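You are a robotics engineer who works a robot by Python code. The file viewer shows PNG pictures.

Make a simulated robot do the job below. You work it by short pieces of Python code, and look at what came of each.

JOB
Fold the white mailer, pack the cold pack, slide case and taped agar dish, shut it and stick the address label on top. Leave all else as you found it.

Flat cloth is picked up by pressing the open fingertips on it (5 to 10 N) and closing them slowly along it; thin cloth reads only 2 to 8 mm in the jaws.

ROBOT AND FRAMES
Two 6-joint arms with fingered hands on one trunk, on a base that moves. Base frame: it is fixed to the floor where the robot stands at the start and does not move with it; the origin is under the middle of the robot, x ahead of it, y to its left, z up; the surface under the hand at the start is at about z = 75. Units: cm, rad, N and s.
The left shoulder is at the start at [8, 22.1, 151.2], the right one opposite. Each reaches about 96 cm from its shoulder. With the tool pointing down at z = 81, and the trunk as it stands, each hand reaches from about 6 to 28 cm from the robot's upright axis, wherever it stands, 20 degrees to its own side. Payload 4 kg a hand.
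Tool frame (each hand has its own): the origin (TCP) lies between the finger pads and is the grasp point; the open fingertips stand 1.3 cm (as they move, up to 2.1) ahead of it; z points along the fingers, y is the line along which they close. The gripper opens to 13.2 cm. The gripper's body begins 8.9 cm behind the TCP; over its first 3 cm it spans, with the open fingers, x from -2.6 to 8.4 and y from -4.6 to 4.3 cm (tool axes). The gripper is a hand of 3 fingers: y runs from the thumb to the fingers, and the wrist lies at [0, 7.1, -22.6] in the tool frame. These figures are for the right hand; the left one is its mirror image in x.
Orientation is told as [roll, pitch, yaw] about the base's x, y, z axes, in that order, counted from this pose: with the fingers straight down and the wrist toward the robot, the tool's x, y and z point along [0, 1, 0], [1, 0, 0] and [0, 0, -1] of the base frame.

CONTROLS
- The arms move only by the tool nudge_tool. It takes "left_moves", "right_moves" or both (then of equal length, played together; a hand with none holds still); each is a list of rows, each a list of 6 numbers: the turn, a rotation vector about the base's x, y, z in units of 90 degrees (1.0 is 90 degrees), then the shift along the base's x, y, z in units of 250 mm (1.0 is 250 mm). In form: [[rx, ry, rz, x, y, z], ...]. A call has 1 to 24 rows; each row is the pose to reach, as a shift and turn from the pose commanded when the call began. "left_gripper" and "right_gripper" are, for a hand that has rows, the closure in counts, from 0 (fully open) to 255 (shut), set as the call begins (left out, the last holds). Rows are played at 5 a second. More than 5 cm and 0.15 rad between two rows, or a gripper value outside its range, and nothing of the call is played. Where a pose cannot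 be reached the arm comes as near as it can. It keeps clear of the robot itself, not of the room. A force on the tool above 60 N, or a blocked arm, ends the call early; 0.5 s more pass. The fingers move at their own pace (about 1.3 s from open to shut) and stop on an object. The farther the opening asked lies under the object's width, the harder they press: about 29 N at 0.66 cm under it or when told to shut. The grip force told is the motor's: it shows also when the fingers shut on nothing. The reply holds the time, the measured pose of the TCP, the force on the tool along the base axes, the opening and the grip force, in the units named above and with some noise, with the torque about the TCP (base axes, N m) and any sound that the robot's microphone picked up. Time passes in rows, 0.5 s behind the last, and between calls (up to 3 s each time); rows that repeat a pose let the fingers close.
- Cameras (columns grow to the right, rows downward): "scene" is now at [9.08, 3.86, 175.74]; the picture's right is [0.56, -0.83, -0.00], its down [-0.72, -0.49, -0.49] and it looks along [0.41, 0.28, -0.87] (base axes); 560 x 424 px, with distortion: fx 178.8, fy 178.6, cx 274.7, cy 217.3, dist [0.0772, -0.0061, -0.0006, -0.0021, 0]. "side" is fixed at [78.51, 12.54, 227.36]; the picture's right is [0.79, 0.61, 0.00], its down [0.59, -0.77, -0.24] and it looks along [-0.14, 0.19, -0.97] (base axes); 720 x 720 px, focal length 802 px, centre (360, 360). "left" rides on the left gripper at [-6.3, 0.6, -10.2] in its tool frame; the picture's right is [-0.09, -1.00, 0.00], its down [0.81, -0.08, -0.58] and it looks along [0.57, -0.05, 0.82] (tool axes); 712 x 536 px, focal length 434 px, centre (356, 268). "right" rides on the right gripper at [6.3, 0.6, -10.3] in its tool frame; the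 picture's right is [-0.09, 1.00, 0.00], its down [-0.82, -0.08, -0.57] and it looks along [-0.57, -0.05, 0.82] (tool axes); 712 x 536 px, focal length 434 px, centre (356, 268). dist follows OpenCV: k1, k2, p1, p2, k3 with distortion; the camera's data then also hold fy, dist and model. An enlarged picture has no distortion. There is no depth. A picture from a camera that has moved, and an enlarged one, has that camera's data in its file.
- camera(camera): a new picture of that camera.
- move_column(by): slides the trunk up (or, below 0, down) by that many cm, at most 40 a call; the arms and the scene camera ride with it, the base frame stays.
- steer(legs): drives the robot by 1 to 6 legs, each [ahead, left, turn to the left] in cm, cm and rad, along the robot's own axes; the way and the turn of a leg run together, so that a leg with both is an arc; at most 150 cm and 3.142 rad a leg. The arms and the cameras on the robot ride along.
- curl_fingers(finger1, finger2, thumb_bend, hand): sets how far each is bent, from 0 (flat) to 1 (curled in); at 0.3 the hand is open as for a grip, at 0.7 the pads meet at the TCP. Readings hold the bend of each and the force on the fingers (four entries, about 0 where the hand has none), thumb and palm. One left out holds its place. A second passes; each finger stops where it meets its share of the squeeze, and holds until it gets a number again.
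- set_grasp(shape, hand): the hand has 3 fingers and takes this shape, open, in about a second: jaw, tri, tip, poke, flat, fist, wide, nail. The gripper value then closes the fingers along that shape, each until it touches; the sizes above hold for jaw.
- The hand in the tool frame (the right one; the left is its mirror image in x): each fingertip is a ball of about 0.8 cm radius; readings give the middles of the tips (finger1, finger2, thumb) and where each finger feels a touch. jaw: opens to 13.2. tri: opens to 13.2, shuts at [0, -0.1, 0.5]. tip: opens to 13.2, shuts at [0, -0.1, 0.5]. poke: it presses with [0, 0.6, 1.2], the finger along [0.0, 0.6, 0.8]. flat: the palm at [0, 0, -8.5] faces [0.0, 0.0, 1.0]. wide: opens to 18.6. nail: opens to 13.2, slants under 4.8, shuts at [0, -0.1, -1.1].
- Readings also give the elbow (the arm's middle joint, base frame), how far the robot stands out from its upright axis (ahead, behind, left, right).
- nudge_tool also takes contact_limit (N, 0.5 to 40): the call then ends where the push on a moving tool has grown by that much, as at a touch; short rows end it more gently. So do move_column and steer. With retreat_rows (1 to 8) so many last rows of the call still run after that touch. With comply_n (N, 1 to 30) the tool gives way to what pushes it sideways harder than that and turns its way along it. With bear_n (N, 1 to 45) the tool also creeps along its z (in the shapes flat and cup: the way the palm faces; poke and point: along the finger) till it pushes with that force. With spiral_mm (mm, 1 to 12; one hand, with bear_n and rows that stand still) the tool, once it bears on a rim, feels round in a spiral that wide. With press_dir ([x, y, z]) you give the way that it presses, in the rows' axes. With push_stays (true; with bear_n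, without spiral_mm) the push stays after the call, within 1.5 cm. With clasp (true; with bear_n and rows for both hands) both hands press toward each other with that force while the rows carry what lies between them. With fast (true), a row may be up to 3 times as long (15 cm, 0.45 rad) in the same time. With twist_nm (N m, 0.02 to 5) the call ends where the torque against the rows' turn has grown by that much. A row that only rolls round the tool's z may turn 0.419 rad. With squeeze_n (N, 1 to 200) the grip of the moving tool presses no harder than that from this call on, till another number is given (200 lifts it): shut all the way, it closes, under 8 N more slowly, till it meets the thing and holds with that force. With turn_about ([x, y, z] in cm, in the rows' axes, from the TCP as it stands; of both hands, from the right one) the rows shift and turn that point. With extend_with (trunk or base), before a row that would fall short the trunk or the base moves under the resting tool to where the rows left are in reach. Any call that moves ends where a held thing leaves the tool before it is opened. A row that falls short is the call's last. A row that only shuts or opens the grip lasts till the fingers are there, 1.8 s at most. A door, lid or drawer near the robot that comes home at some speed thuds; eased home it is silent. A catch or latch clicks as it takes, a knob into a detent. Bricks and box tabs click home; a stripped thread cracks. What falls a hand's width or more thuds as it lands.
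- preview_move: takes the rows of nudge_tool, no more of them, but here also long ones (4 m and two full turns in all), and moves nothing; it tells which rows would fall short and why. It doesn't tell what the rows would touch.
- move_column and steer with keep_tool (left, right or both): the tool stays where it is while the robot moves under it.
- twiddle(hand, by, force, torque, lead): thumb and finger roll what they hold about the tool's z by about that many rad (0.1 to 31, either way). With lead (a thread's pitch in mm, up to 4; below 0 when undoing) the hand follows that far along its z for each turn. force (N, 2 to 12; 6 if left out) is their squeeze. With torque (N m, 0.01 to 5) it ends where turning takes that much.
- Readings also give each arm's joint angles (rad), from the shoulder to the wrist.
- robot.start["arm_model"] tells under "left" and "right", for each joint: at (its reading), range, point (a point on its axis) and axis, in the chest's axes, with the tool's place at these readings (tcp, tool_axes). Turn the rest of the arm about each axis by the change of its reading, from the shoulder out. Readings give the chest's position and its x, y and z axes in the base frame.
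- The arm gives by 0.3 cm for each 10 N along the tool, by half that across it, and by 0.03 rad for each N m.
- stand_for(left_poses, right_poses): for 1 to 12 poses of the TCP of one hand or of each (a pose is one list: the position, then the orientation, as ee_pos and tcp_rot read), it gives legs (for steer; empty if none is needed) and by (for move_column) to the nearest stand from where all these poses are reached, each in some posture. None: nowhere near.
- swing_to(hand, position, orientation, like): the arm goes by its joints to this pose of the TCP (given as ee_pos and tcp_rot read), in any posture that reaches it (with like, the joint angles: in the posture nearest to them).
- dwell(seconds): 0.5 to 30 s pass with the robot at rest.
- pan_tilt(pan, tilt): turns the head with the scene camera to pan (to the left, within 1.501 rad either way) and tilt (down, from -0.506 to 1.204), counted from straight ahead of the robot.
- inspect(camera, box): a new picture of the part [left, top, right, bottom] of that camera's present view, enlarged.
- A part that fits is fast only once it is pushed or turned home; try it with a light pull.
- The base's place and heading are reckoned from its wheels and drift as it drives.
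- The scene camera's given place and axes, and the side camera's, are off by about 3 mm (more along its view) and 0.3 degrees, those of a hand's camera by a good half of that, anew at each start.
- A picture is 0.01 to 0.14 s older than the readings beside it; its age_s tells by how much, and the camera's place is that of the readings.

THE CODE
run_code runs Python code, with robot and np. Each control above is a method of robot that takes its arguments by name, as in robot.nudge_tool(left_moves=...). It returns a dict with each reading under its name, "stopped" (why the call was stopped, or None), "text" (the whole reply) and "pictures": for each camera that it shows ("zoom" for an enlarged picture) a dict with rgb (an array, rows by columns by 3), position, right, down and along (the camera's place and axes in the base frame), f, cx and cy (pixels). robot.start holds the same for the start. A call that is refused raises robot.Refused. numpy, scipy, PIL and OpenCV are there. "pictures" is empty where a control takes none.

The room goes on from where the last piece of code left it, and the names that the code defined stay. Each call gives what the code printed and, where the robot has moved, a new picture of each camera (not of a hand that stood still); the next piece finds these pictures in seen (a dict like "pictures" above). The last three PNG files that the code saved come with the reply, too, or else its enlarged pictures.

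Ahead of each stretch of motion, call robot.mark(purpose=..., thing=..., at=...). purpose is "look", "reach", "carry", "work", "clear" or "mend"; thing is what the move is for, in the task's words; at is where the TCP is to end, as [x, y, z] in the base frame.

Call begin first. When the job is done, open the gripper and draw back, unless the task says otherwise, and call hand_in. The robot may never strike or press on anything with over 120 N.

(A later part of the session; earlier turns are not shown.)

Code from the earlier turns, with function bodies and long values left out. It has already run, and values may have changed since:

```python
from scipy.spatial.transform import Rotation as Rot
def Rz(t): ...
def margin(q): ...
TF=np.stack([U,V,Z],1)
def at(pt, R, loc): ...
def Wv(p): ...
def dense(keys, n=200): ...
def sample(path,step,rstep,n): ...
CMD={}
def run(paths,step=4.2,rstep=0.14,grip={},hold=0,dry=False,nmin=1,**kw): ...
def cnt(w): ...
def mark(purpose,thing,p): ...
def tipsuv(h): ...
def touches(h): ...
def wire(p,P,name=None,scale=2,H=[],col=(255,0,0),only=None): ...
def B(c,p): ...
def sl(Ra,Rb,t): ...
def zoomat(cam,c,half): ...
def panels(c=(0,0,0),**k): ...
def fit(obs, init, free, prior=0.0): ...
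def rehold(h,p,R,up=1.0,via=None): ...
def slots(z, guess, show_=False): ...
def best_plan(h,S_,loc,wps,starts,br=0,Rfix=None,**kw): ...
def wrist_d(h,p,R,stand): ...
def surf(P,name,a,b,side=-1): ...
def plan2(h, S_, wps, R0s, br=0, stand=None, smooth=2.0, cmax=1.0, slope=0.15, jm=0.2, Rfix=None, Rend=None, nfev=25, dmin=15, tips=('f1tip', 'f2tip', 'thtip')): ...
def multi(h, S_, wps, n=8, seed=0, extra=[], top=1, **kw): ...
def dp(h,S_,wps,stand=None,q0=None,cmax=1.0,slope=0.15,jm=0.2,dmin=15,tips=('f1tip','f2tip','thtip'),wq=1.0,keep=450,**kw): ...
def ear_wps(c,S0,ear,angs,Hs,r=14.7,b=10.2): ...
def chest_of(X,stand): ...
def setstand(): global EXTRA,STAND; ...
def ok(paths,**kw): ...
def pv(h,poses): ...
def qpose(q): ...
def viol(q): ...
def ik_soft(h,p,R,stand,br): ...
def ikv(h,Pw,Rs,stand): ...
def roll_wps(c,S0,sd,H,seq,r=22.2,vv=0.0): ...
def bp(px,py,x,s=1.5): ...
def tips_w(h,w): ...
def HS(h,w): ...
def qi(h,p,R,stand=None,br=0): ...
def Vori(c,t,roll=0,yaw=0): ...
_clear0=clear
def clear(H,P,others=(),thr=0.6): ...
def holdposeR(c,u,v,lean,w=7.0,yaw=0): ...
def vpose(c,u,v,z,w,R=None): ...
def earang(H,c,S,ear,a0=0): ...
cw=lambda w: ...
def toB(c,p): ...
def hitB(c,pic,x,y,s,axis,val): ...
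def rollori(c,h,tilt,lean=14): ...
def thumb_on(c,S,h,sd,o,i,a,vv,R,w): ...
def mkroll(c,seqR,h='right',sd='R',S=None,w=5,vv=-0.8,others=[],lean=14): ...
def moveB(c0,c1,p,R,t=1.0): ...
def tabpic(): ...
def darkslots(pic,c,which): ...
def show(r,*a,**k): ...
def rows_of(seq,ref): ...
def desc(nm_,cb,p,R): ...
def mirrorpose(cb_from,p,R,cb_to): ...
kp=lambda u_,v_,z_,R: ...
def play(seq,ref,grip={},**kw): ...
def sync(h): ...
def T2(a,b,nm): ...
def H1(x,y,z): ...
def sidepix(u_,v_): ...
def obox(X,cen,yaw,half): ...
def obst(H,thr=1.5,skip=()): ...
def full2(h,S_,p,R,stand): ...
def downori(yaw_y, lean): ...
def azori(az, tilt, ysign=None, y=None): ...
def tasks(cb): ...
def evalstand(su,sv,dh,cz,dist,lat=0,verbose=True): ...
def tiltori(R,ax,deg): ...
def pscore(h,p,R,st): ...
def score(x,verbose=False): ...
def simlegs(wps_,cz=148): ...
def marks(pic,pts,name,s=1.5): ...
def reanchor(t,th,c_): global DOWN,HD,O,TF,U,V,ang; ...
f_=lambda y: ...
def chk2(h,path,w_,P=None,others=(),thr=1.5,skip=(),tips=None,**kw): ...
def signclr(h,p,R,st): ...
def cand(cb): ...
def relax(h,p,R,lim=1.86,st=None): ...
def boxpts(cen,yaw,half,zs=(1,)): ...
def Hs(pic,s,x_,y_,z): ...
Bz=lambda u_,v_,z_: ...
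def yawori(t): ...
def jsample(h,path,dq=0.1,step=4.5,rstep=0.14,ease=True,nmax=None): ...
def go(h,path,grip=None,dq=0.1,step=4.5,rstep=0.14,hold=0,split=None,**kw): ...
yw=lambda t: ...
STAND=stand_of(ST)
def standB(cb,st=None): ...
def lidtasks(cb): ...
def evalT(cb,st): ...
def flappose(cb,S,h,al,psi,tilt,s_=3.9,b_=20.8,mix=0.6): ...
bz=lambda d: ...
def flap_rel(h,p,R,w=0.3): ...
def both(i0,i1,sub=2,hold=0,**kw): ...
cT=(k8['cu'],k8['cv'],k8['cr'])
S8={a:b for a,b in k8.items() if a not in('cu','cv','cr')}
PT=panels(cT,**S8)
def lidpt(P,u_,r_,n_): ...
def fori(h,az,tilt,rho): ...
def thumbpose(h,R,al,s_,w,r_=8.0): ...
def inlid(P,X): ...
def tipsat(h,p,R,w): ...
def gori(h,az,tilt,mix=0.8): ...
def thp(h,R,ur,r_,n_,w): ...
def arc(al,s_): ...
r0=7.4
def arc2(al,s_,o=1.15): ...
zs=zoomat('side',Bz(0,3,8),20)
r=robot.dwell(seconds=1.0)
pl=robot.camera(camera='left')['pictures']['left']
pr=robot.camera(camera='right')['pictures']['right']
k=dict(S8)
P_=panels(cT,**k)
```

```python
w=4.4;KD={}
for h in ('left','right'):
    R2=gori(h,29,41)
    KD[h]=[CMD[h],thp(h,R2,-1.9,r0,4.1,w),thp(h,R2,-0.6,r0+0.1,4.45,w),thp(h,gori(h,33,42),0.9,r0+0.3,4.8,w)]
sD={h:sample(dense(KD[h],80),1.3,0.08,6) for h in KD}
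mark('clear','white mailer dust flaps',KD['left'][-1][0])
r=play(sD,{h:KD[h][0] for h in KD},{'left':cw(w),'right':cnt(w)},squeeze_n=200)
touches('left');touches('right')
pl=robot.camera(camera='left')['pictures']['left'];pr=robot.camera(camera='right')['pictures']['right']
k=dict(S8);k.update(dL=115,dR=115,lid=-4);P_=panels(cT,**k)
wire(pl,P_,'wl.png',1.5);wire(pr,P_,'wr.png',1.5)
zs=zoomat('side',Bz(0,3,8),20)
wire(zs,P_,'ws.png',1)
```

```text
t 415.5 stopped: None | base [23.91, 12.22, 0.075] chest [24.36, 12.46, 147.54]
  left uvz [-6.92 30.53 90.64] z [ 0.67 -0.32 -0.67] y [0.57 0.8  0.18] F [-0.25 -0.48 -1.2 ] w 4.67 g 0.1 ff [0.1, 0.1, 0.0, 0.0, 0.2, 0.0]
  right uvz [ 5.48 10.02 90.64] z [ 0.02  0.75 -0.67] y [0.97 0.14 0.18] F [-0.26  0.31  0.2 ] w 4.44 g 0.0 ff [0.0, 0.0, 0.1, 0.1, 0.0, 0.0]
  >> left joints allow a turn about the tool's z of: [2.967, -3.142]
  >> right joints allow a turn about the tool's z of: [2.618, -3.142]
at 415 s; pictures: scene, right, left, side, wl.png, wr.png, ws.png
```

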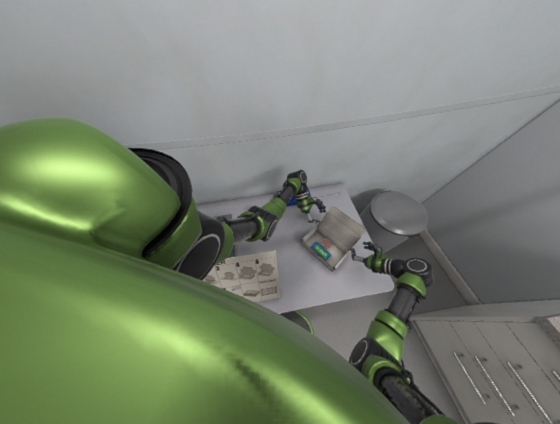

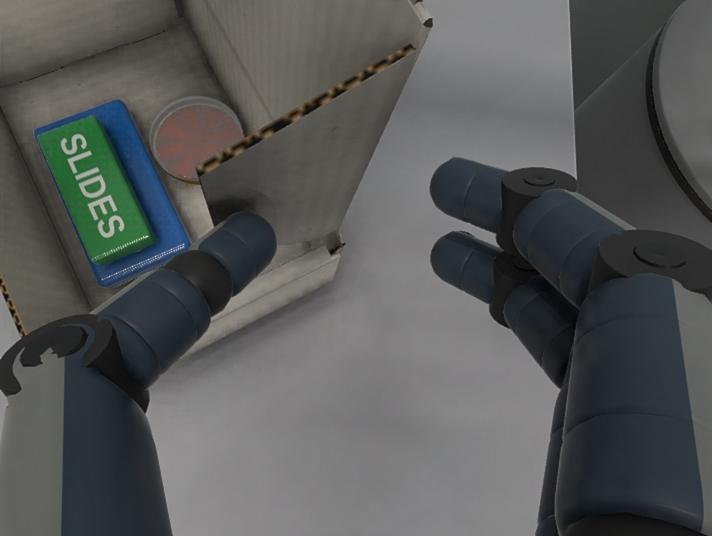

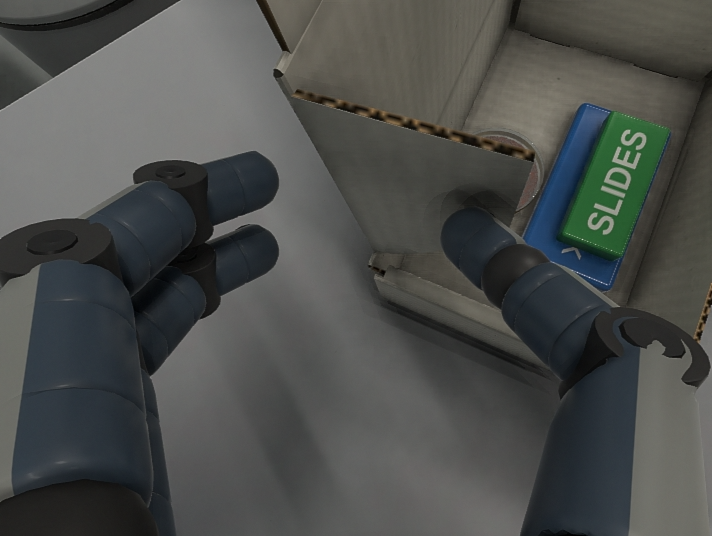

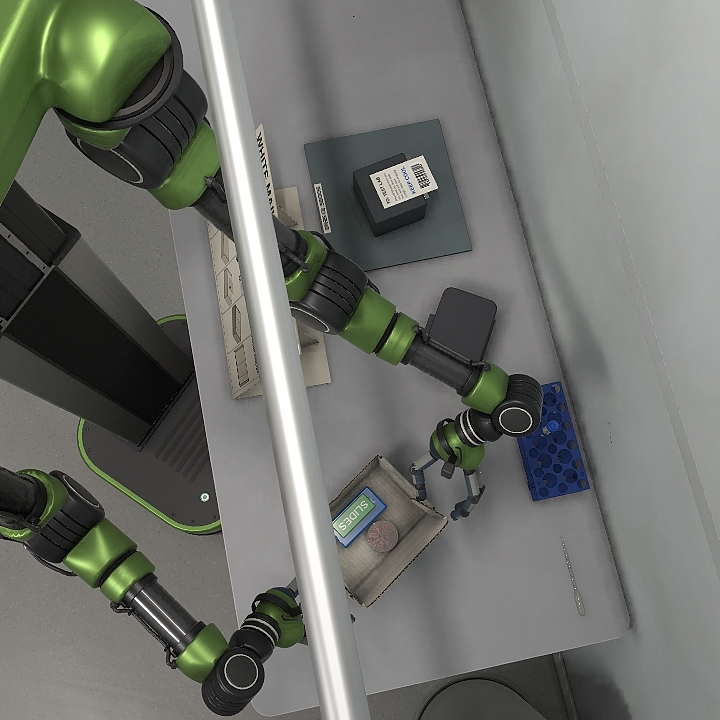

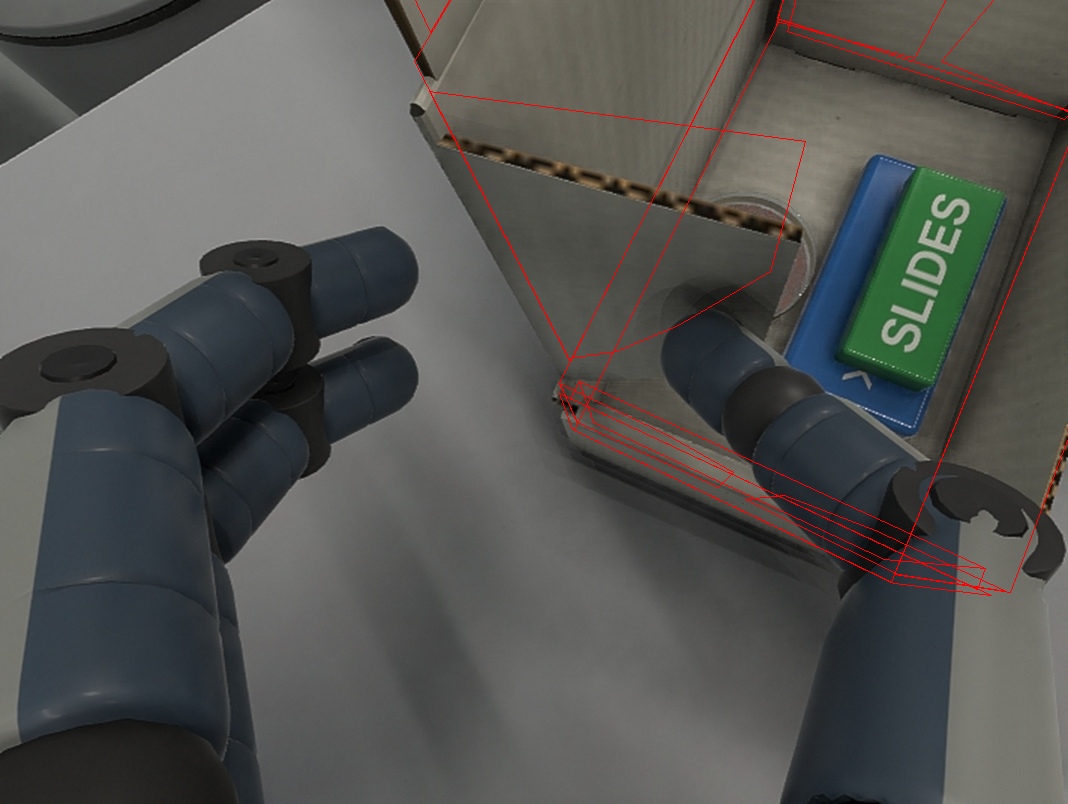

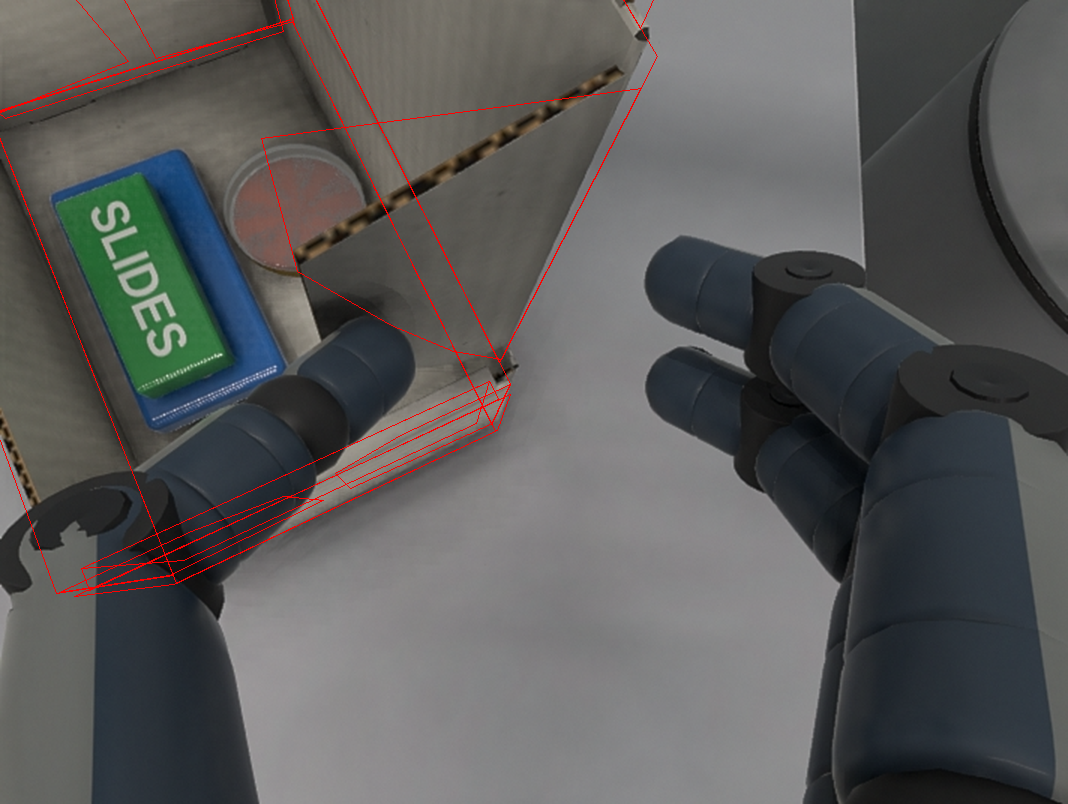

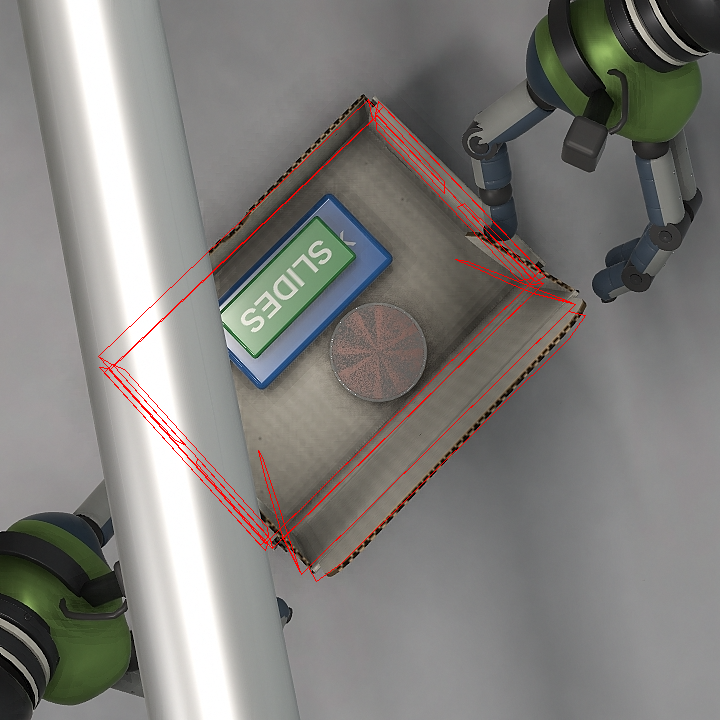

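```python
pl=robot.camera(camera='left')['pictures']['left'];pr=robot.camera(camera='right')['pictures']['right']
zs=zoomat('side',Bz(0,3,8),17)
k=dict(S8);k.update(dL=98,dR=92,lid=-4);P_=panels((cT[0]+0.1,cT[1]+0.2,cT[2]+2),**k)
wire(pl,P_,'wl.png',2);wire(pr,P_,'wr.png',2);wire(zs,P_,'ws.png',1.5)
```

```text
at 415 s; pictures: wl.png, wr.png, ws.png
```

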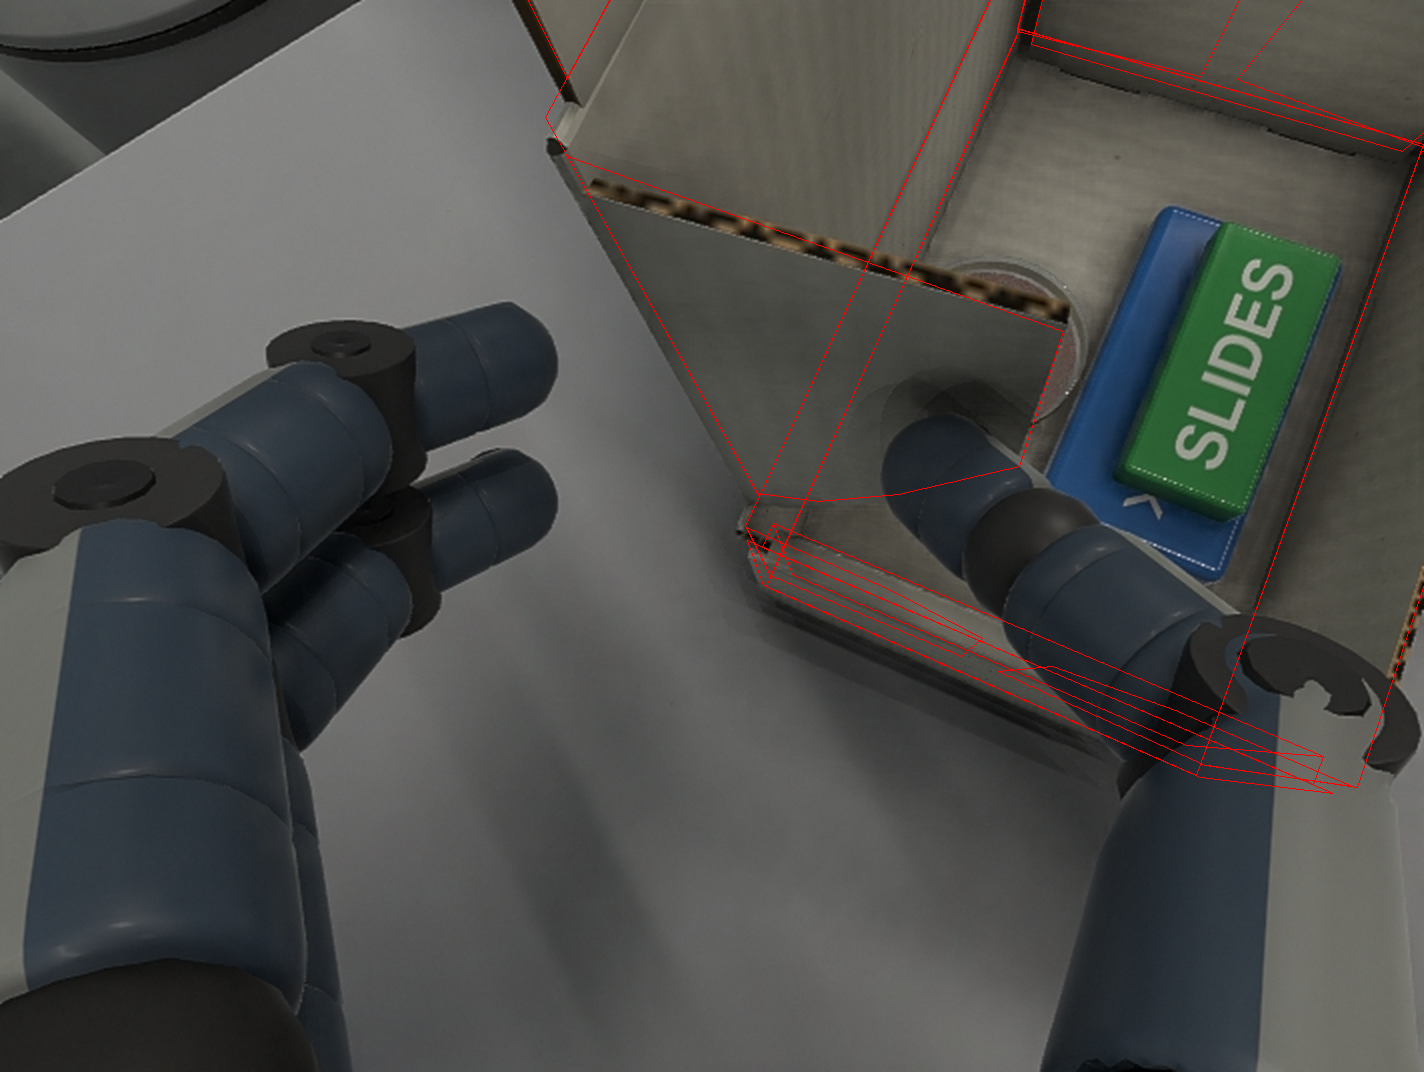

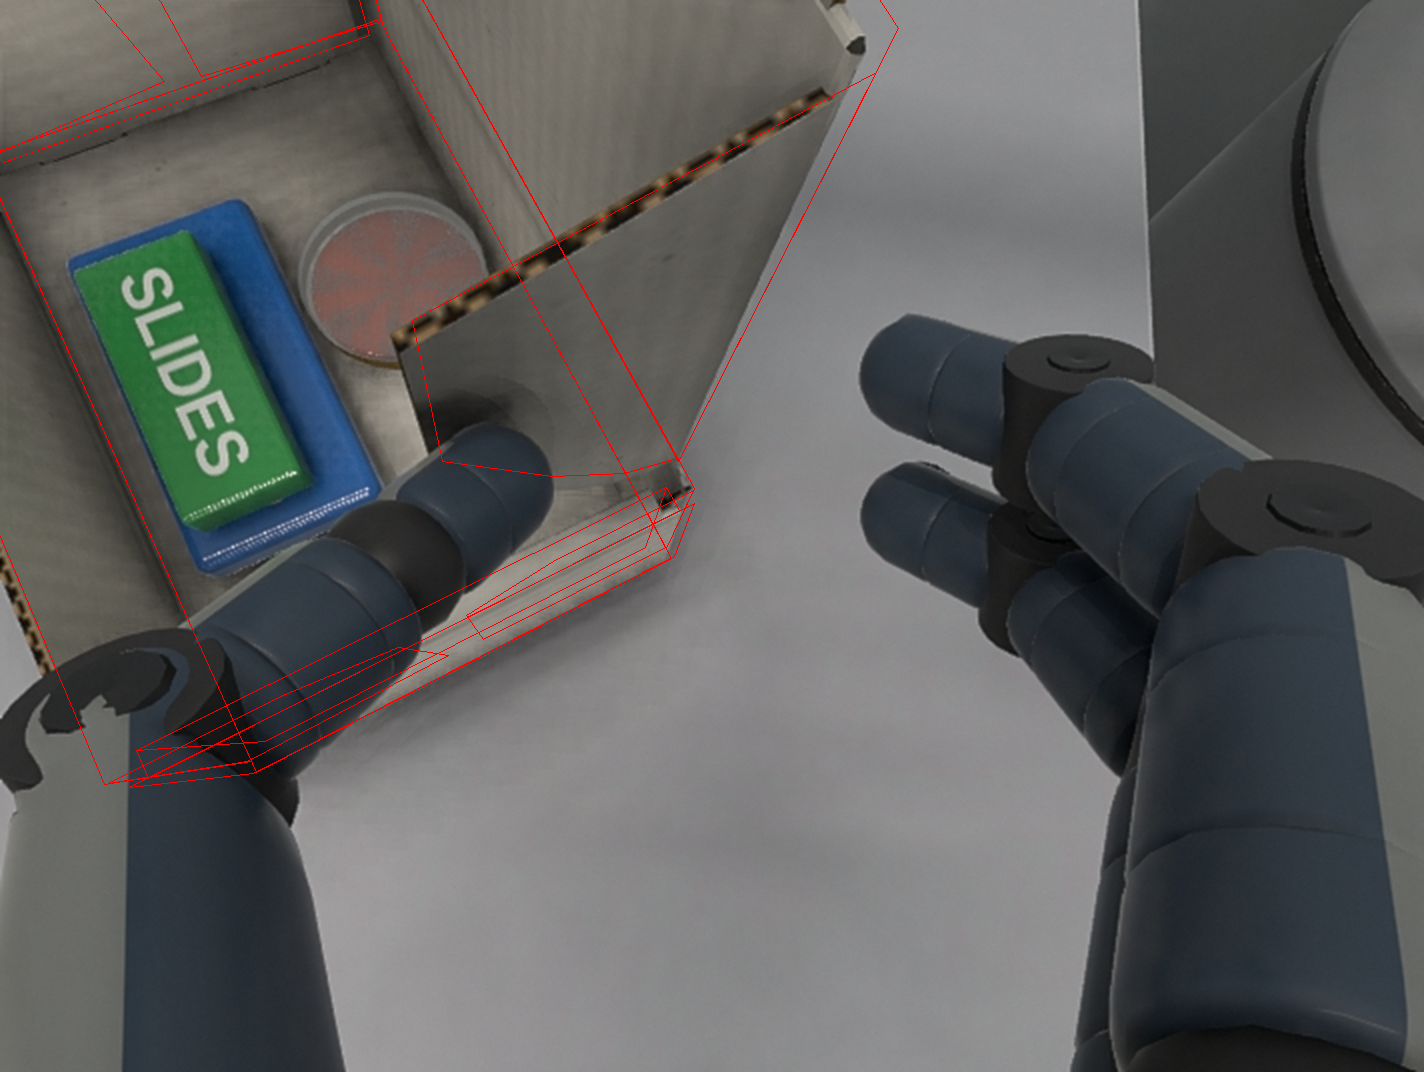

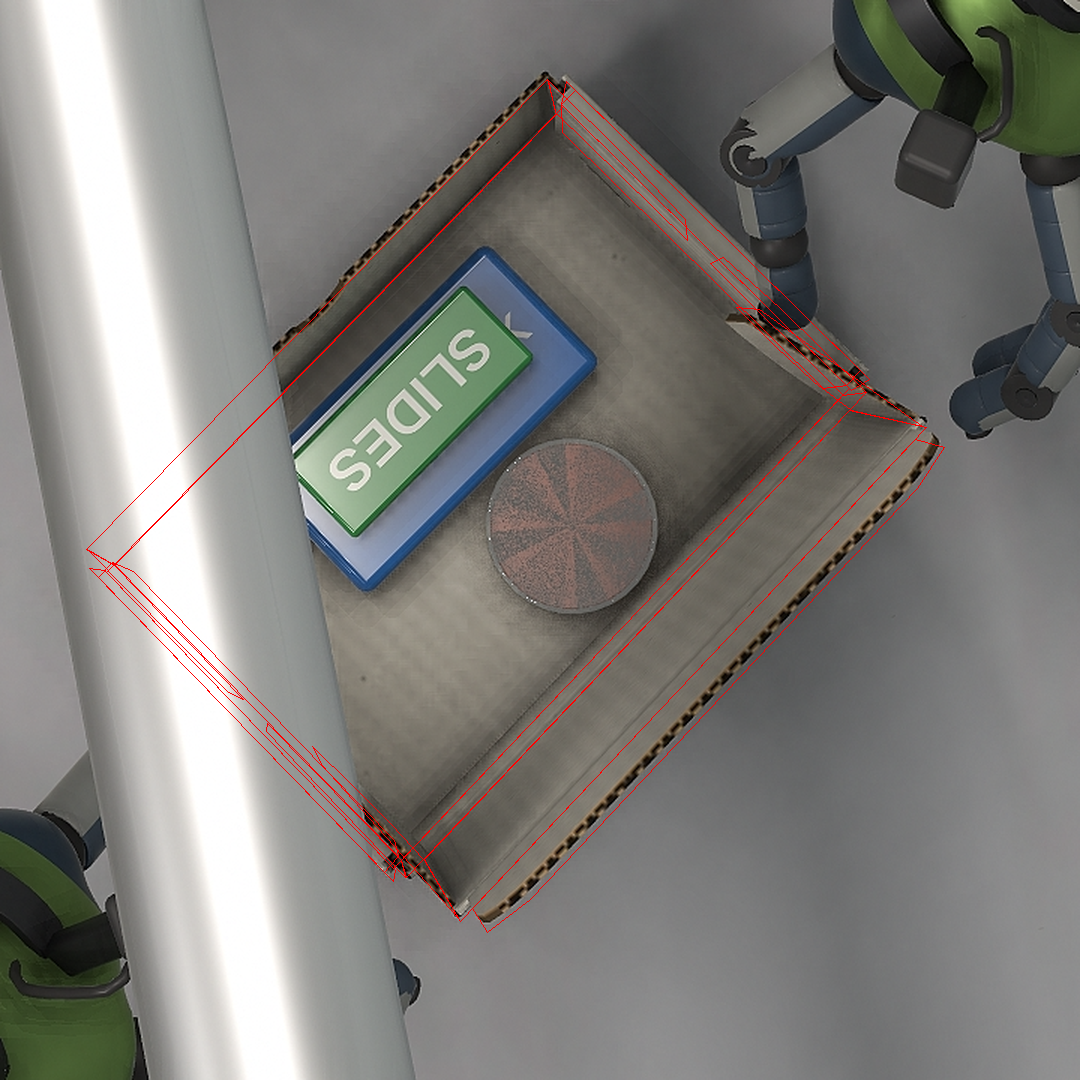

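```python
init=dict(S8);init.update(cu=cT[0],cv=cT[1],cr=cT[2]+2,dL=98,dR=92,lid=-3)
obs=[(pl,2,'dL',-15.3,23.4,1068,312),(pl,2,'back',-10.5,13.1,748,520),(pl,2,'lid',-9.7,26.1,558,142),
     (pr,2,'dR',15.3,23.4,396,338),(pr,2,'lid',9.7,26.1,856,42),(pr,2,'back',10.5,13.1,688,486),
     (zs,1.5,'front',-10.5,-13.1,547,74),(zs,1.5,'dL',-15.3,23.4,746,317),(zs,1.5,'lid',-9.7,26.1,921,423),(zs,1.5,'lid',9.7,26.1,462,909),(zs,1.5,'tuck',9.2,30.6,483,920),(zs,1.5,'tuck',-9.2,30.6,936,440)]
k9,P9=fit(obs,init,['cu','cv','cr','lid','dL','dR'])
cT=(k9['cu'],k9['cv'],k9['cr']);S9={a:b for a,b in k9.items() if a not in('cu','cv','cr')};PT=panels(cT,**S9)
```

```text
{'front': 84.7, 'back': 87.2, 'lid': -3.37, 'eFR': 90.0, 'eBR': 90.0, 'oR': 90.0, 'iR': 180.0, 'eFL': 90.0, 'eBL': 90.0, 'dR': 89.6, 'oL': 90.0, 'iL': 180.0, 'dL': 102.31, 'cu': -5.77, 'cv': 17.41, 'cr': -56.88} res [0.15 0.26 0.13 0.02 0.17 0.07 0.12 0.08 0.1  0.21 0.08 0.1 ]
at 415 s; pictures: none, as the robot has not moved
```

```python
yb=cT[2]
def PS(th,be,**k):
    s=dict(S9);s.update(lid=92.8-th,tuck=be);s.update(k);return panels(cT,**s)
for az in (165,170,175,180):
    for t in (20,28,36):
        for u_ in (7.0,8.2):
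            R=azori(yb+az,t,-1);p=at(Bz(u_,0,2.5),R,(0,0,0.2));H=full2('right',HS('right',14.3),p,R,STAND)
            c={}
            for P_ in (PT,PS(45,98),PS(0,86)):
                for a,b in _clear0(H,P_,(),1.0).items():
                    if 'tip' not in a and b<c.get(a,9) and a.split('-')[1] in('oR','table','lid','dR','sR','back','front'): c[a]=b
            q,D,_e=ik_soft('right',Wv(p),R,STAND,0)
            if D<71.5: print(az,t,u_,qi('right',p,R),c)
def tuckpt(P,u_,a_,o_): return (P['tuck'][0]@np.array([u_,26.1+a_,-o_,1]))[:3]
for az in (80,90,100):
  for t in (48,54,60,66):
    R=azori(yb+az,t,'up');p=at(tuckpt(PT,0,4.5,0),R,(0,0,0.42));print(az,t,qi('left',p,R),'sign %.1f'%signclr('left',p,R,STAND))
```

```text
165 36 7.0 q [ 0.07  0.34  0.62  0.96 -1.61 -0.28] m 0.32 D 71 wd 42 {'th-front': -1.2, 'f1-back': -0.9, 'f2-back': -0.6, 'f1-lid': 0.4, 'f1-oR': -1.0, 'f2-oR': -0.8, 'th-oR': -0.9, 'f1-sR': -0.2, 'th-sR': -0.7, 'f1-dR': -0.4, 'cam-lid': 0.6, 'cam-dR': 0.6, 'th-lid': 0.1, 'th-dR': 0.5}
165 36 8.2 q [ 0.1   0.34  0.63  0.94 -1.63 -0.29] m 0.33 D 70 wd 42 {'th-front': -0.9, 'f1-back': -0.6, 'f2-back': 0.2, 'f1-oR': -0.8, 'f2-oR': -0.2, 'th-oR': -0.7, 'f1-sR': 0.5, 'th-sR': -0.0, 'th-lid': 0.7, 'f1-dR': 0.5}
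80 48 q [-0.4   0.31  1.6   0.   -1.87  0.02] m 0.13 D 55 wd 49 sign 6.6
80 54 q [-0.4   0.37  1.53  0.   -1.97  0.02] m 0.03 D 57 wd 51 sign 7.2
80 60 q [-0.39  0.44  1.44  0.   -2.06  0.02] m -0.05 D 59 wd 53 sign 8.0
80 66 q [-0.39  0.52  1.34  0.01 -2.13  0.02] m -0.13 D 61 wd 56 sign 9.3
90 48 q [-0.43  0.31  1.59 -0.01 -1.87  0.23] m 0.13 D 56 wd 49 sign 6.9
90 54 q [-0.42  0.38  1.52  0.02 -1.97  0.23] m 0.04 D 57 wd 51 sign 7.4
90 60 q [-0.41  0.45  1.44  0.04 -2.06  0.23] m -0.05 D 59 wd 53 sign 8.2
90 66 q [-0.4   0.52  1.33  0.07 -2.13  0.23] m -0.12 D 61 wd 56 sign 9.3
100 48 q [-0.47  0.33  1.57 -0.01 -1.87  0.44] m 0.14 D 56 wd 49 sign 7.3
100 54 q [-0.45  0.39  1.5   0.03 -1.96  0.43] m 0.05 D 58 wd 51 sign 7.7
100 60 q [-0.43  0.45  1.42  0.08 -2.04  0.43] m -0.03 D 59 wd 54 sign 8.4
100 66 q [-0.41  0.52  1.33  0.12 -2.11  0.43] m -0.10 D 61 wd 56 sign 9.5
at 415 s; pictures: none, as the robot has not moved
```

```python
def inB(X): return np.array([toB(cT,x) for x in np.atleast_2d(X)])
def Lthumb(th,be,t,u_,a_=4.2,w=4.0,o=1.1,az=90):
    P=PS(th,be);R=azori(yb+az,t,'up');return at(tuckpt(P,u_,a_,o),R,tips_w('left',w)[2]),R
LST=[(90,57,54),(82,80,58),(70,98,58),(55,99,54),(40,99,48),(29,99,45),(22,96,42)]
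HL=[]
for th,be,t in LST:
    p,R=Lthumb(th,be,t,5.0);P=PS(th,be);H=full2('left',HS('left',4.0),p,R,STAND);HL.append(H)
    print(th,be,t,'thumb',inB(tipsat('left',p,R,4.0))[2],'f in lid',inlid(P,tipsat('left',p,R,4.0))[0][1:],qi('left',p,R),'sign %.1f'%signclr('left',p,R,STAND),_clear0(H,P,(),0.6))
import time;t0=time.time()
PSs=[PS(th,be) for th,be in ((97,0),(92,50),(88,96),(75,98),(60,98),(45,98),(30,98),(15,92),(0,86))]
keep=('back','lid','tuck','dR','oR','sR','front')
allP={f'{n}{i}':P[n] for i,P in enumerate(PSs) for n in keep if i==0 or n in('lid','tuck','dR')}
Rcur=CMD['right'][1];sol=[]
SPH={w:HS('right',w) for w in (1,4,7,10,13)}
for az in range(100,260,15):
  for t in (20,35,50,62,75):
    for rho in range(0,360,20):
      R=azori(yb+az,t,-1)@Rot.from_rotvec([0,0,np.radians(rho)]).as_matrix();Rb=Rz(np.radians(-yb))@TF.T@R
      for w in SPH:
        T_=np.array(tips_w('right',w))@Rb.T
        for j in range(3):
          for u_ in (7.0,9.0):
            tcp=np.array([u_,7.9,4.0])-T_[j];X=tcp+T_
            if (X[:,2]<1.2).any() or any((x[0]<12 and x[1]<7.85) for x in X): continue
            p=Bz(*tcp);q,D,_e=ik_soft('right',Wv(p),R,STAND,0)
            if D>71 or margin(q)<0.08: continue
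            H=full2('right',SPH[w],p,R,STAND);c=_clear0(H,allP,HL,0.7)
            tn=('f1','f2','th')[j]
            bad=[v for a,v in c.items() if not(a.split('-')[1]=='back0' and a[:2] in('f1','f2','th') and v>-0.15) and not a.startswith(tn+'tip-oR')]
            if bad and min(bad)<0.5: continue
            sol.append((np.degrees(Rot.from_matrix(R@Rcur.T).magnitude()),az,t,rho,w,j,u_,D,margin(q)))
sol.sort();print(len(sol),time.time()-t0)
for s in sol[:30]: print(np.array(s))
```

```text
90 57 54 thumb [ 5.    4.09 22.6 ] f in lid [19.55 -1.76] q [-0.53  0.35  1.57  0.03 -2.    0.34] m 0.01 D 56 wd 50 sign 8.0 {'th-tuck': 0.0, 'thtip-tuck': 0.2}
82 80 58 thumb [ 5.    1.04 20.51] f in lid [17.11 -1.33] q [-0.54  0.31  1.58  0.05 -2.03  0.36] m -0.02 D 56 wd 49 sign 7.8 {'thtip-tuck': 0.2}
70 98 58 thumb [ 5.   -1.66 17.61] f in lid [14.65 -1.32] q [-0.56  0.23  1.61  0.06 -1.98  0.38] m 0.03 D 55 wd 46 sign 7.6 {'thtip-tuck': 0.2}
55 99 54 thumb [ 5.   -4.23 14.92] f in lid [13.48 -1.43] q [-0.59  0.11  1.68  0.03 -1.86  0.4 ] m 0.15 D 54 wd 42 sign 7.7 {'thtip-tuck': 0.2}
40 99 48 thumb [ 5.   -6.05 11.72] f in lid [12.58 -1.37] q [-0.64 -0.    1.7  -0.01 -1.67  0.44] m 0.34 D 53 wd 38 sign 8.1 {'f1tip-lid': 0.5, 'f2tip-lid': 0.5, 'f1tip-tuck': 0.5, 'f2tip-tuck': 0.5, 'thtip-tuck': 0.2}
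29 99 45 thumb [ 5.   -6.83  9.12] f in lid [11.8  -1.19] q [-0.66 -0.05  1.66 -0.04 -1.53  0.46] m 0.47 D 54 wd 36 sign 7.9 {'f1tip-lid': 0.3, 'f2tip-lid': 0.3, 'thtip-tuck': 0.2}
22 96 42 thumb [ 5.   -7.26  7.53] f in lid [11.64 -1.09] q [-0.68 -0.08  1.63 -0.06 -1.43  0.49] m 0.58 D 55 wd 35 sign 7.7 {'thtip-front': 0.3, 'f1tip-lid': 0.2, 'f2tip-lid': 0.2, 'thtip-tuck': 0.2}
66 44.13945937156677
[101.03 235.    75.   160.     7.     2.     9.    69.01   0.5 ]
[101.03 235.    75.   160.    10.     2.     9.    68.65   0.53]
[101.69 190.    62.   120.     4.     2.     9.    69.71   0.43]
[106.48 250.    75.   180.    10.     2.     9.    67.88   0.6 ]
[109.94 205.    62.   140.     4.     2.     9.    70.16   0.38]
[112.41 220.    75.   160.     7.     2.     9.    66.34   0.72]
[117.59 220.    62.   160.     4.     2.     9.    70.43   0.34]
[117.59 220.    62.   160.     7.     2.     7.    70.13   0.38]
[117.59 220.    62.   160.     7.     2.     9.    69.95   0.4 ]
[117.59 220.    62.   160.    10.     2.     7.    69.63   0.44]
[117.59 220.    62.   160.    10.     2.     9.    69.49   0.45]
[118.17 235.    75.   180.    10.     2.     9.    65.27   0.79]
[120.46 190.    62.   140.     4.     2.     9.    67.1    0.66]
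[123.39 250.    75.   200.    10.     2.     9.    64.75   0.62]
[124.31 205.    75.   160.     7.     2.     9.    64.01   0.69]
[124.42 235.    62.   180.     4.     2.     9.    70.58   0.32]
[124.42 235.    62.   180.     7.     2.     7.    70.06   0.39]
[124.42 235.    62.   180.     7.     2.     9.    69.82   0.42]
[124.42 235.    62.   180.    10.     2.     7.    69.29   0.47]
[124.42 235.    62.   180.    10.     2.     9.    69.08   0.49]
[124.42 235.    62.   180.    13.     2.     7.    68.55   0.54]
[124.42 235.    62.   180.    13.     2.     9.    68.37   0.56]
[128.3  205.    62.   160.     7.     2.     9.    66.82   0.68]
[128.3  205.    62.   160.    10.     2.     7.    66.38   0.71]
[128.3  205.    62.   160.    10.     2.     9.    66.21   0.73]
[130.26 250.    62.   200.     4.     2.     9.    70.64   0.31]
[130.26 250.    62.   200.     7.     2.     9.    69.63   0.44]
[130.26 250.    62.   200.    10.     2.     9.    68.64   0.53]
[130.26 250.    62.   200.    13.     2.     7.    67.94   0.6 ]
[130.26 250.    62.   200.    13.     2.     9.    67.67   0.62]
at 415 s; pictures: none, as the robot has not moved
```

```python
LST=[(90,57,48),(72,64,52),(60,75,52),(52,88,50),(44,99,48),(29,99,45),(22,96,42)]
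HL=[full2('left',HS('left',4.0),*Lthumb(th,be,t,5.5),STAND) for th,be,t in LST]
for th,be,t in ((96,0,52),(93,45,42),(89,95,33)):
    R=azori(yb+90,t,'up');HL.append(full2('left',HS('left',0.3),at(tuckpt(PS(th,be),5.5,4.0,0),R,(0,0,0.42)),R,STAND))
R=azori(yb+90,66,'up');HL.append(full2('left',HS('left',4.0),at(Bz(5.5,-4.5,7.3),R,(0,2.85,0.47)),R,STAND))
sol=[];t0=time.time()
for az in range(190,251,10):
  for t in (56,62,68,74):
    for rho in range(120,200,10):
      R=azori(yb+az,t,-1)@Rot.from_rotvec([0,0,np.radians(rho)]).as_matrix();Rb=Rz(np.radians(-yb))@TF.T@R
      for w in (4,7,10):
        T_=np.array(tips_w('right',w))@Rb.T
        for u_ in (7.0,8.0):
            tcp=np.array([u_,7.95,4.0])-T_[2];X=tcp+T_
            if (X[:,2]<1.4).any() or any((x[0]<12.2 and x[1]<7.85) for x in X): continue
            p=Bz(*tcp);q,D,_e=ik_soft('right',Wv(p),R,STAND,0)
            if D>70.3 or margin(q)<0.15: continue
            H=full2('right',SPH[w],p,R,STAND);c=_clear0(H,allP,HL,3.0)
            bad={a:v for a,v in c.items() if not(a[:2]=='th' and a.split('-')[1] in('back0',)) and not a.startswith('thtip')}
            thb=c.get('th-back0',9)
            if min(bad.values())<0.7 or thb<0: continue
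            cam=tcp+Rb@np.array([6.3,0.6,-10.3]);d=Rb.T@(np.array([8,-7,7])-cam)
            xy=np.array([d@[-0.09,1,0],d@[-0.82,-0.08,-0.57]])/(d@[-0.57,-0.05,0.82])
            a=min(bad,key=bad.get)
            sol.append((np.degrees(Rot.from_matrix(R@Rcur.T).magnitude()),az,t,rho,w,u_,D,margin(q),bad[a],thb,*xy,a))
sol.sort();print(len(sol),time.time()-t0)
for s in sol[:45]: print(np.array(s[:-1]),s[-1])
```

```text
73 2.9588279724121094
[106.31 220.    68.   150.     7.     8.    69.94   0.4    0.7    0.4    0.08   0.49] th-lid0
[107.9  230.    68.   160.    10.     7.    70.06   0.39   0.7    0.4    0.06   0.46] th-lid0
[107.9  230.    68.   160.    10.     8.    69.96   0.4    0.7    0.4    0.02   0.46] th-lid0
[109.26 240.    68.   170.    10.     8.    70.2    0.37   0.8    0.4    0.02   0.43] th-lid0
[113.49 210.    68.   150.     7.     8.    67.88   0.6    0.7    0.4    0.2    0.5 ] th-lid0
[115.1  220.    68.   160.     7.     8.    68.33   0.56   0.8    0.4    0.2    0.45] th-lid0
[115.58 210.    62.   150.     7.     7.    69.6    0.44   0.8    0.4    0.24   0.46] th-lid0
[115.58 210.    62.   150.     7.     8.    69.52   0.45   0.8    0.4    0.19   0.46] th-lid0
[116.51 230.    68.   170.     7.     8.    68.73   0.53   0.9    0.5    0.2    0.42] th-lid0
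[116.51 230.    68.   170.    10.     7.    68.23   0.57   0.7    0.4    0.17   0.42] th-lid0
[116.51 230.    68.   170.    10.     8.    68.11   0.58   0.7    0.4    0.13   0.42] th-lid0
[117.59 220.    62.   160.     7.     7.    70.16   0.38   0.9    0.5    0.24   0.41] th-lid0
[117.59 220.    62.   160.     7.     8.    70.06   0.39   0.9    0.5    0.19   0.41] th-lid0
[117.59 220.    62.   160.    10.     7.    69.67   0.43   0.8    0.4    0.16   0.41] th-lid0
[117.59 220.    62.   160.    10.     8.    69.59   0.44   0.8    0.4    0.12   0.41] th-lid0
[117.69 240.    68.   180.    10.     8.    68.35   0.56   0.8    0.4    0.13   0.4 ] th-lid0
[118.61 250.    68.   190.    10.     8.    68.52   0.54   0.8    0.4    0.13   0.38] th-lid0
[119.36 230.    62.   170.    10.     7.    70.06   0.39   0.9    0.5    0.16   0.37] th-lid0
[119.36 230.    62.   170.    10.     8.    69.97   0.4    0.9    0.5    0.12   0.37] th-lid0
[120.83 240.    62.   180.    10.     8.    70.28   0.36   1.     0.5    0.12   0.34] th-lid0
[122.56 210.    68.   160.     7.     8.    66.44   0.71   0.8    0.4    0.32   0.45] th-lid0
[122.64 200.    62.   150.     7.     7.    67.49   0.63   0.7    0.4    0.36   0.47] th-lid0
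[122.64 200.    62.   150.     7.     8.    67.4    0.64   0.8    0.4    0.31   0.47] th-lid0
[124.01 220.    68.   170.     7.     8.    66.88   0.68   0.9    0.5    0.32   0.41] th-lid0
[124.01 220.    68.   170.    10.     8.    66.14   0.73   0.7    0.4    0.24   0.41] th-lid0
[124.67 210.    62.   160.     7.     7.    68.04   0.59   0.9    0.5    0.36   0.41] th-lid0
[124.67 210.    62.   160.     7.     8.    67.94   0.59   0.9    0.5    0.31   0.41] th-lid0
[124.67 210.    62.   160.    10.     7.    67.45   0.63   0.7    0.3    0.28   0.41] th-lid0
[124.67 210.    62.   160.    10.     8.    67.36   0.64   0.7    0.3    0.23   0.41] th-lid0
[125.26 230.    68.   180.    10.     8.    66.45   0.71   0.7    0.4    0.23   0.38] th-lid0
[126.28 240.    68.   190.    10.     8.    66.72   0.67   0.8    0.4    0.23   0.35] th-lid0
[126.49 220.    62.   170.     7.     7.    68.59   0.54   1.     0.5    0.35   0.35] th-lid0
[126.49 220.    62.   170.     7.     8.    68.48   0.55   1.     0.5    0.3    0.36] th-lid0
[126.49 220.    62.   170.    10.     7.    67.87   0.6    0.8    0.4    0.27   0.36] th-lid0
[126.49 220.    62.   170.    10.     8.    67.78   0.61   0.8    0.4    0.23   0.36] th-lid0
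[126.92 210.    56.   160.     7.     7.    69.68   0.43   0.9    0.5    0.35   0.37] f2tip-oR0
[126.92 210.    56.   160.     7.     8.    69.61   0.44   1.     0.5    0.3    0.37] th-lid0
[128.06 230.    62.   180.     7.     8.    68.98   0.5    1.1    0.6    0.3    0.31] th-lid0
[128.06 230.    62.   180.    10.     7.    68.28   0.57   0.9    0.5    0.27   0.31] th-lid0
[128.06 230.    62.   180.    10.     8.    68.17   0.58   0.9    0.5    0.22   0.32] th-lid0
[129.1  220.    56.   170.     7.     8.    70.22   0.37   1.2    0.6    0.29   0.31] th-lid0
[129.1  220.    56.   170.    10.     7.    69.63   0.44   0.9    0.5    0.26   0.31] th-lid0
[129.1  220.    56.   170.    10.     8.    69.56   0.44   0.9    0.5    0.22   0.31] th-lid0
[129.32 240.    62.   190.     7.     8.    69.44   0.46   0.7    0.6    0.29   0.28] palm-lid0
[129.32 240.    62.   190.    10.     7.    68.66   0.53   0.7    0.5    0.26   0.27] palm-lid0
at 415 s; pictures: none, as the robot has not moved
```

```python
u0=5.5
RB=azori(yb+215,63,-1)@Rot.from_rotvec([0,0,np.radians(157)]).as_matrix();wB=7.5
pB=at(Bz(7.3,8.15,4.0),RB,tips_w('right',wB)[2])
print(qi('right',pB,RB),inB(tipsat('right',pB,RB,wB)),'z',Rz(np.radians(-yb))@TF.T@RB[:,2],'y',Rz(np.radians(-yb))@TF.T@RB[:,1])
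sync('left');sync('right')
pr0,Rr0=CMD['right'];pl0,Rl0=CMD['left']
print(inB(pr0),inB(pl0))
keysR=[(pr0,Rr0),(pr0+bz((1.8,0.0,0.2)),Rr0),(pr0+bz((5.5,1.5,0.0)),sl(Rr0,RB,0.3)),(pB+bz((6.5,2.2,5.5)),sl(Rr0,RB,0.75)),(pB+bz((2.6,1.6,1.8)),RB),(pB+bz((0.6,0.9,0.4)),RB)]
pathR=dense(keysR)
chk2('right',pathR,lambda i,n:4.4 if i<2 else wB,PT,thr=1.5,skip=('dish',),step=1.0,rstep=0.06)
for p,R in keysR: print(inB(p),qi('right',p,R))
Rt=azori(yb+90,51,'up');pt=at(tuckpt(PT,u0,4.1,0),Rt,(0,0,0.42));pre=pt-3.2*(TF.T@Rt[:,2])+np.array([0,0,0.3])
keysL=[(pl0,Rl0),(pl0+bz((-1.8,-0.3,0.4)),Rl0),(Bz(-13.0,-0.5,20.5),sl(Rl0,Rt,0.3)),(Bz(-5,1.0,26.0),sl(Rl0,azori(yb+90,46,'up'),0.75)),(pre+bz((-1.5,-0.8,0.3)),azori(yb+90,48,'up')),(pre,azori(yb+90,49,'up')),(pt,Rt)]
pathL=dense(keysL)
chk2('left',pathL,4.4,PT,thr=1.5,skip=('dish',),step=1.0,rstep=0.06)
for p,R in keysL: print(inB(p),qi('left',p,R),'sign %.1f'%signclr('left',p,R,STAND))
print(len(jsample('right',pathR,0.07,3.5,0.14)),len(jsample('left',pathL,0.07,3.5,0.14)))
```

```text
q [ 0.06  0.39  0.77  1.08 -1.08  1.93] m 0.47 D 69 wd 48 [[15.33  3.93  1.83]
 [14.28  2.08  2.8 ]
 [ 7.3   8.15  4.  ]] z [-0.37 -0.26 -0.89] y [ 0.81 -0.55 -0.18]
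[[12.34  5.39 15.39]] [[-11.61   6.21  15.39]]
right n 40 margin 0.19 Dmax 69.6 maxdq 0.06 {'thtip-dR': (0.7, 0)}
[[12.34  5.39 15.39]] q [ 0.13  0.11  1.46  0.88 -1.77  0.22] m 0.24 D 59 wd 42
[[14.14  5.39 15.59]] q [ 0.17  0.11  1.47  0.87 -1.81  0.19] m 0.20 D 58 wd 42
[[17.84  6.89 15.39]] q [ 0.22  0.16  1.44  0.99 -1.77  0.81] m 0.24 D 59 wd 44
[[17.74  7.88  9.05]] q [ 0.19  0.3   1.09  1.04 -1.42  1.56] m 0.58 D 65 wd 48
[[13.84  7.28  5.35]] q [ 0.12  0.41  0.81  1.05 -1.15  1.95] m 0.51 D 69 wd 49
[[11.84  6.58  3.95]] q [ 0.08  0.42  0.74  1.08 -1.09  1.92] m 0.44 D 70 wd 49
left n 37 margin -0.13 Dmax 68.9 maxdq 0.11 {}
[[-11.61   6.21  15.39]] q [ 0.12  0.54  0.82  0.69 -1.95 -0.26] m 0.06 D 69 wd 55 sign 10.1
[[-13.41   5.91  15.79]] q [ 0.15  0.55  0.82  0.68 -1.97 -0.28] m 0.03 D 69 wd 56 sign 10.5
[[-13.   -0.5  20.5]] q [ 0.11  0.23  1.55  0.56 -2.14 -0.09] m -0.14 D 57 wd 46 sign 4.1
[[-5.  1. 26.]] q [-0.24  0.14  1.89  0.23 -2.04  0.15] m -0.04 D 48 wd 41 sign 5.6
[[ 4.    5.77 26.81]] q [-0.53  0.29  1.71 -0.01 -1.96  0.32] m 0.04 D 53 wd 47 sign 7.6
[[ 5.5   6.57 26.51]] q [-0.55  0.33  1.64 -0.   -1.96  0.35] m 0.05 D 54 wd 49 sign 8.0
[[ 5.5   8.58 23.72]] q [-0.53  0.38  1.49  0.01 -1.89  0.33] m 0.12 D 58 wd 51 sign 8.3
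18 26
at 415 s; pictures: none, as the robot has not moved
```

```python
keysL=keysL[:2]+[relax('left',p,R,1.92) for p,R in keysL[2:6]]+[keysL[6]]
pathL=dense(keysL)
chk2('left',pathL,4.4,PT,thr=1.5,skip=('dish',),step=1.0,rstep=0.06)
print(min(signclr('left',p,R,STAND) for p,R in pathL))
mark('clear','white mailer dust flaps',keysL[1][0])
r=run({'left':keysL[:2],'right':keysR[:2]},step=1.0,nmin=2)
pl=robot.camera(camera='left')['pictures']['left'];pr=robot.camera(camera='right')['pictures']['right']
zs=zoomat('side',Bz(0,3,8),17)
wire(pl,PT,'wl.png',2);wire(pr,PT,'wr.png',2);wire(zs,PT,'ws.png',1.5)
```

```text
left n 38 margin 0.01 Dmax 68.9 maxdq 0.13 {}
3.8462554102542965
t 416.4 stopped: None | base [23.91, 12.22, 0.075] chest [24.37, 12.46, 147.54]
  left uvz [-8.14 31.98 91.18] z [ 0.67 -0.33 -0.66] y [0.57 0.8  0.18] F [-0.5  -0.03 -0.3 ] w 4.44 g 0.1 ff [0.0, 0.1, 0.0, 0.0, 0.0, 0.1]
  right uvz [ 6.65  8.56 90.94] z [ 0.02  0.75 -0.67] y [0.97 0.14 0.18] F [-0.36 -0.04 -0.4 ] w 4.43 g 0.0 ff [0.1, 0.0, 0.1, 0.0, 0.0, 0.0]
  >> left joints allow a turn about the tool's z of: [2.793, -3.142]
  >> right joints allow a turn about the tool's z of: [2.618, -3.142]
at 416 s; pictures: scene, right, left, side, wl.png, wr.png, ws.png
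```

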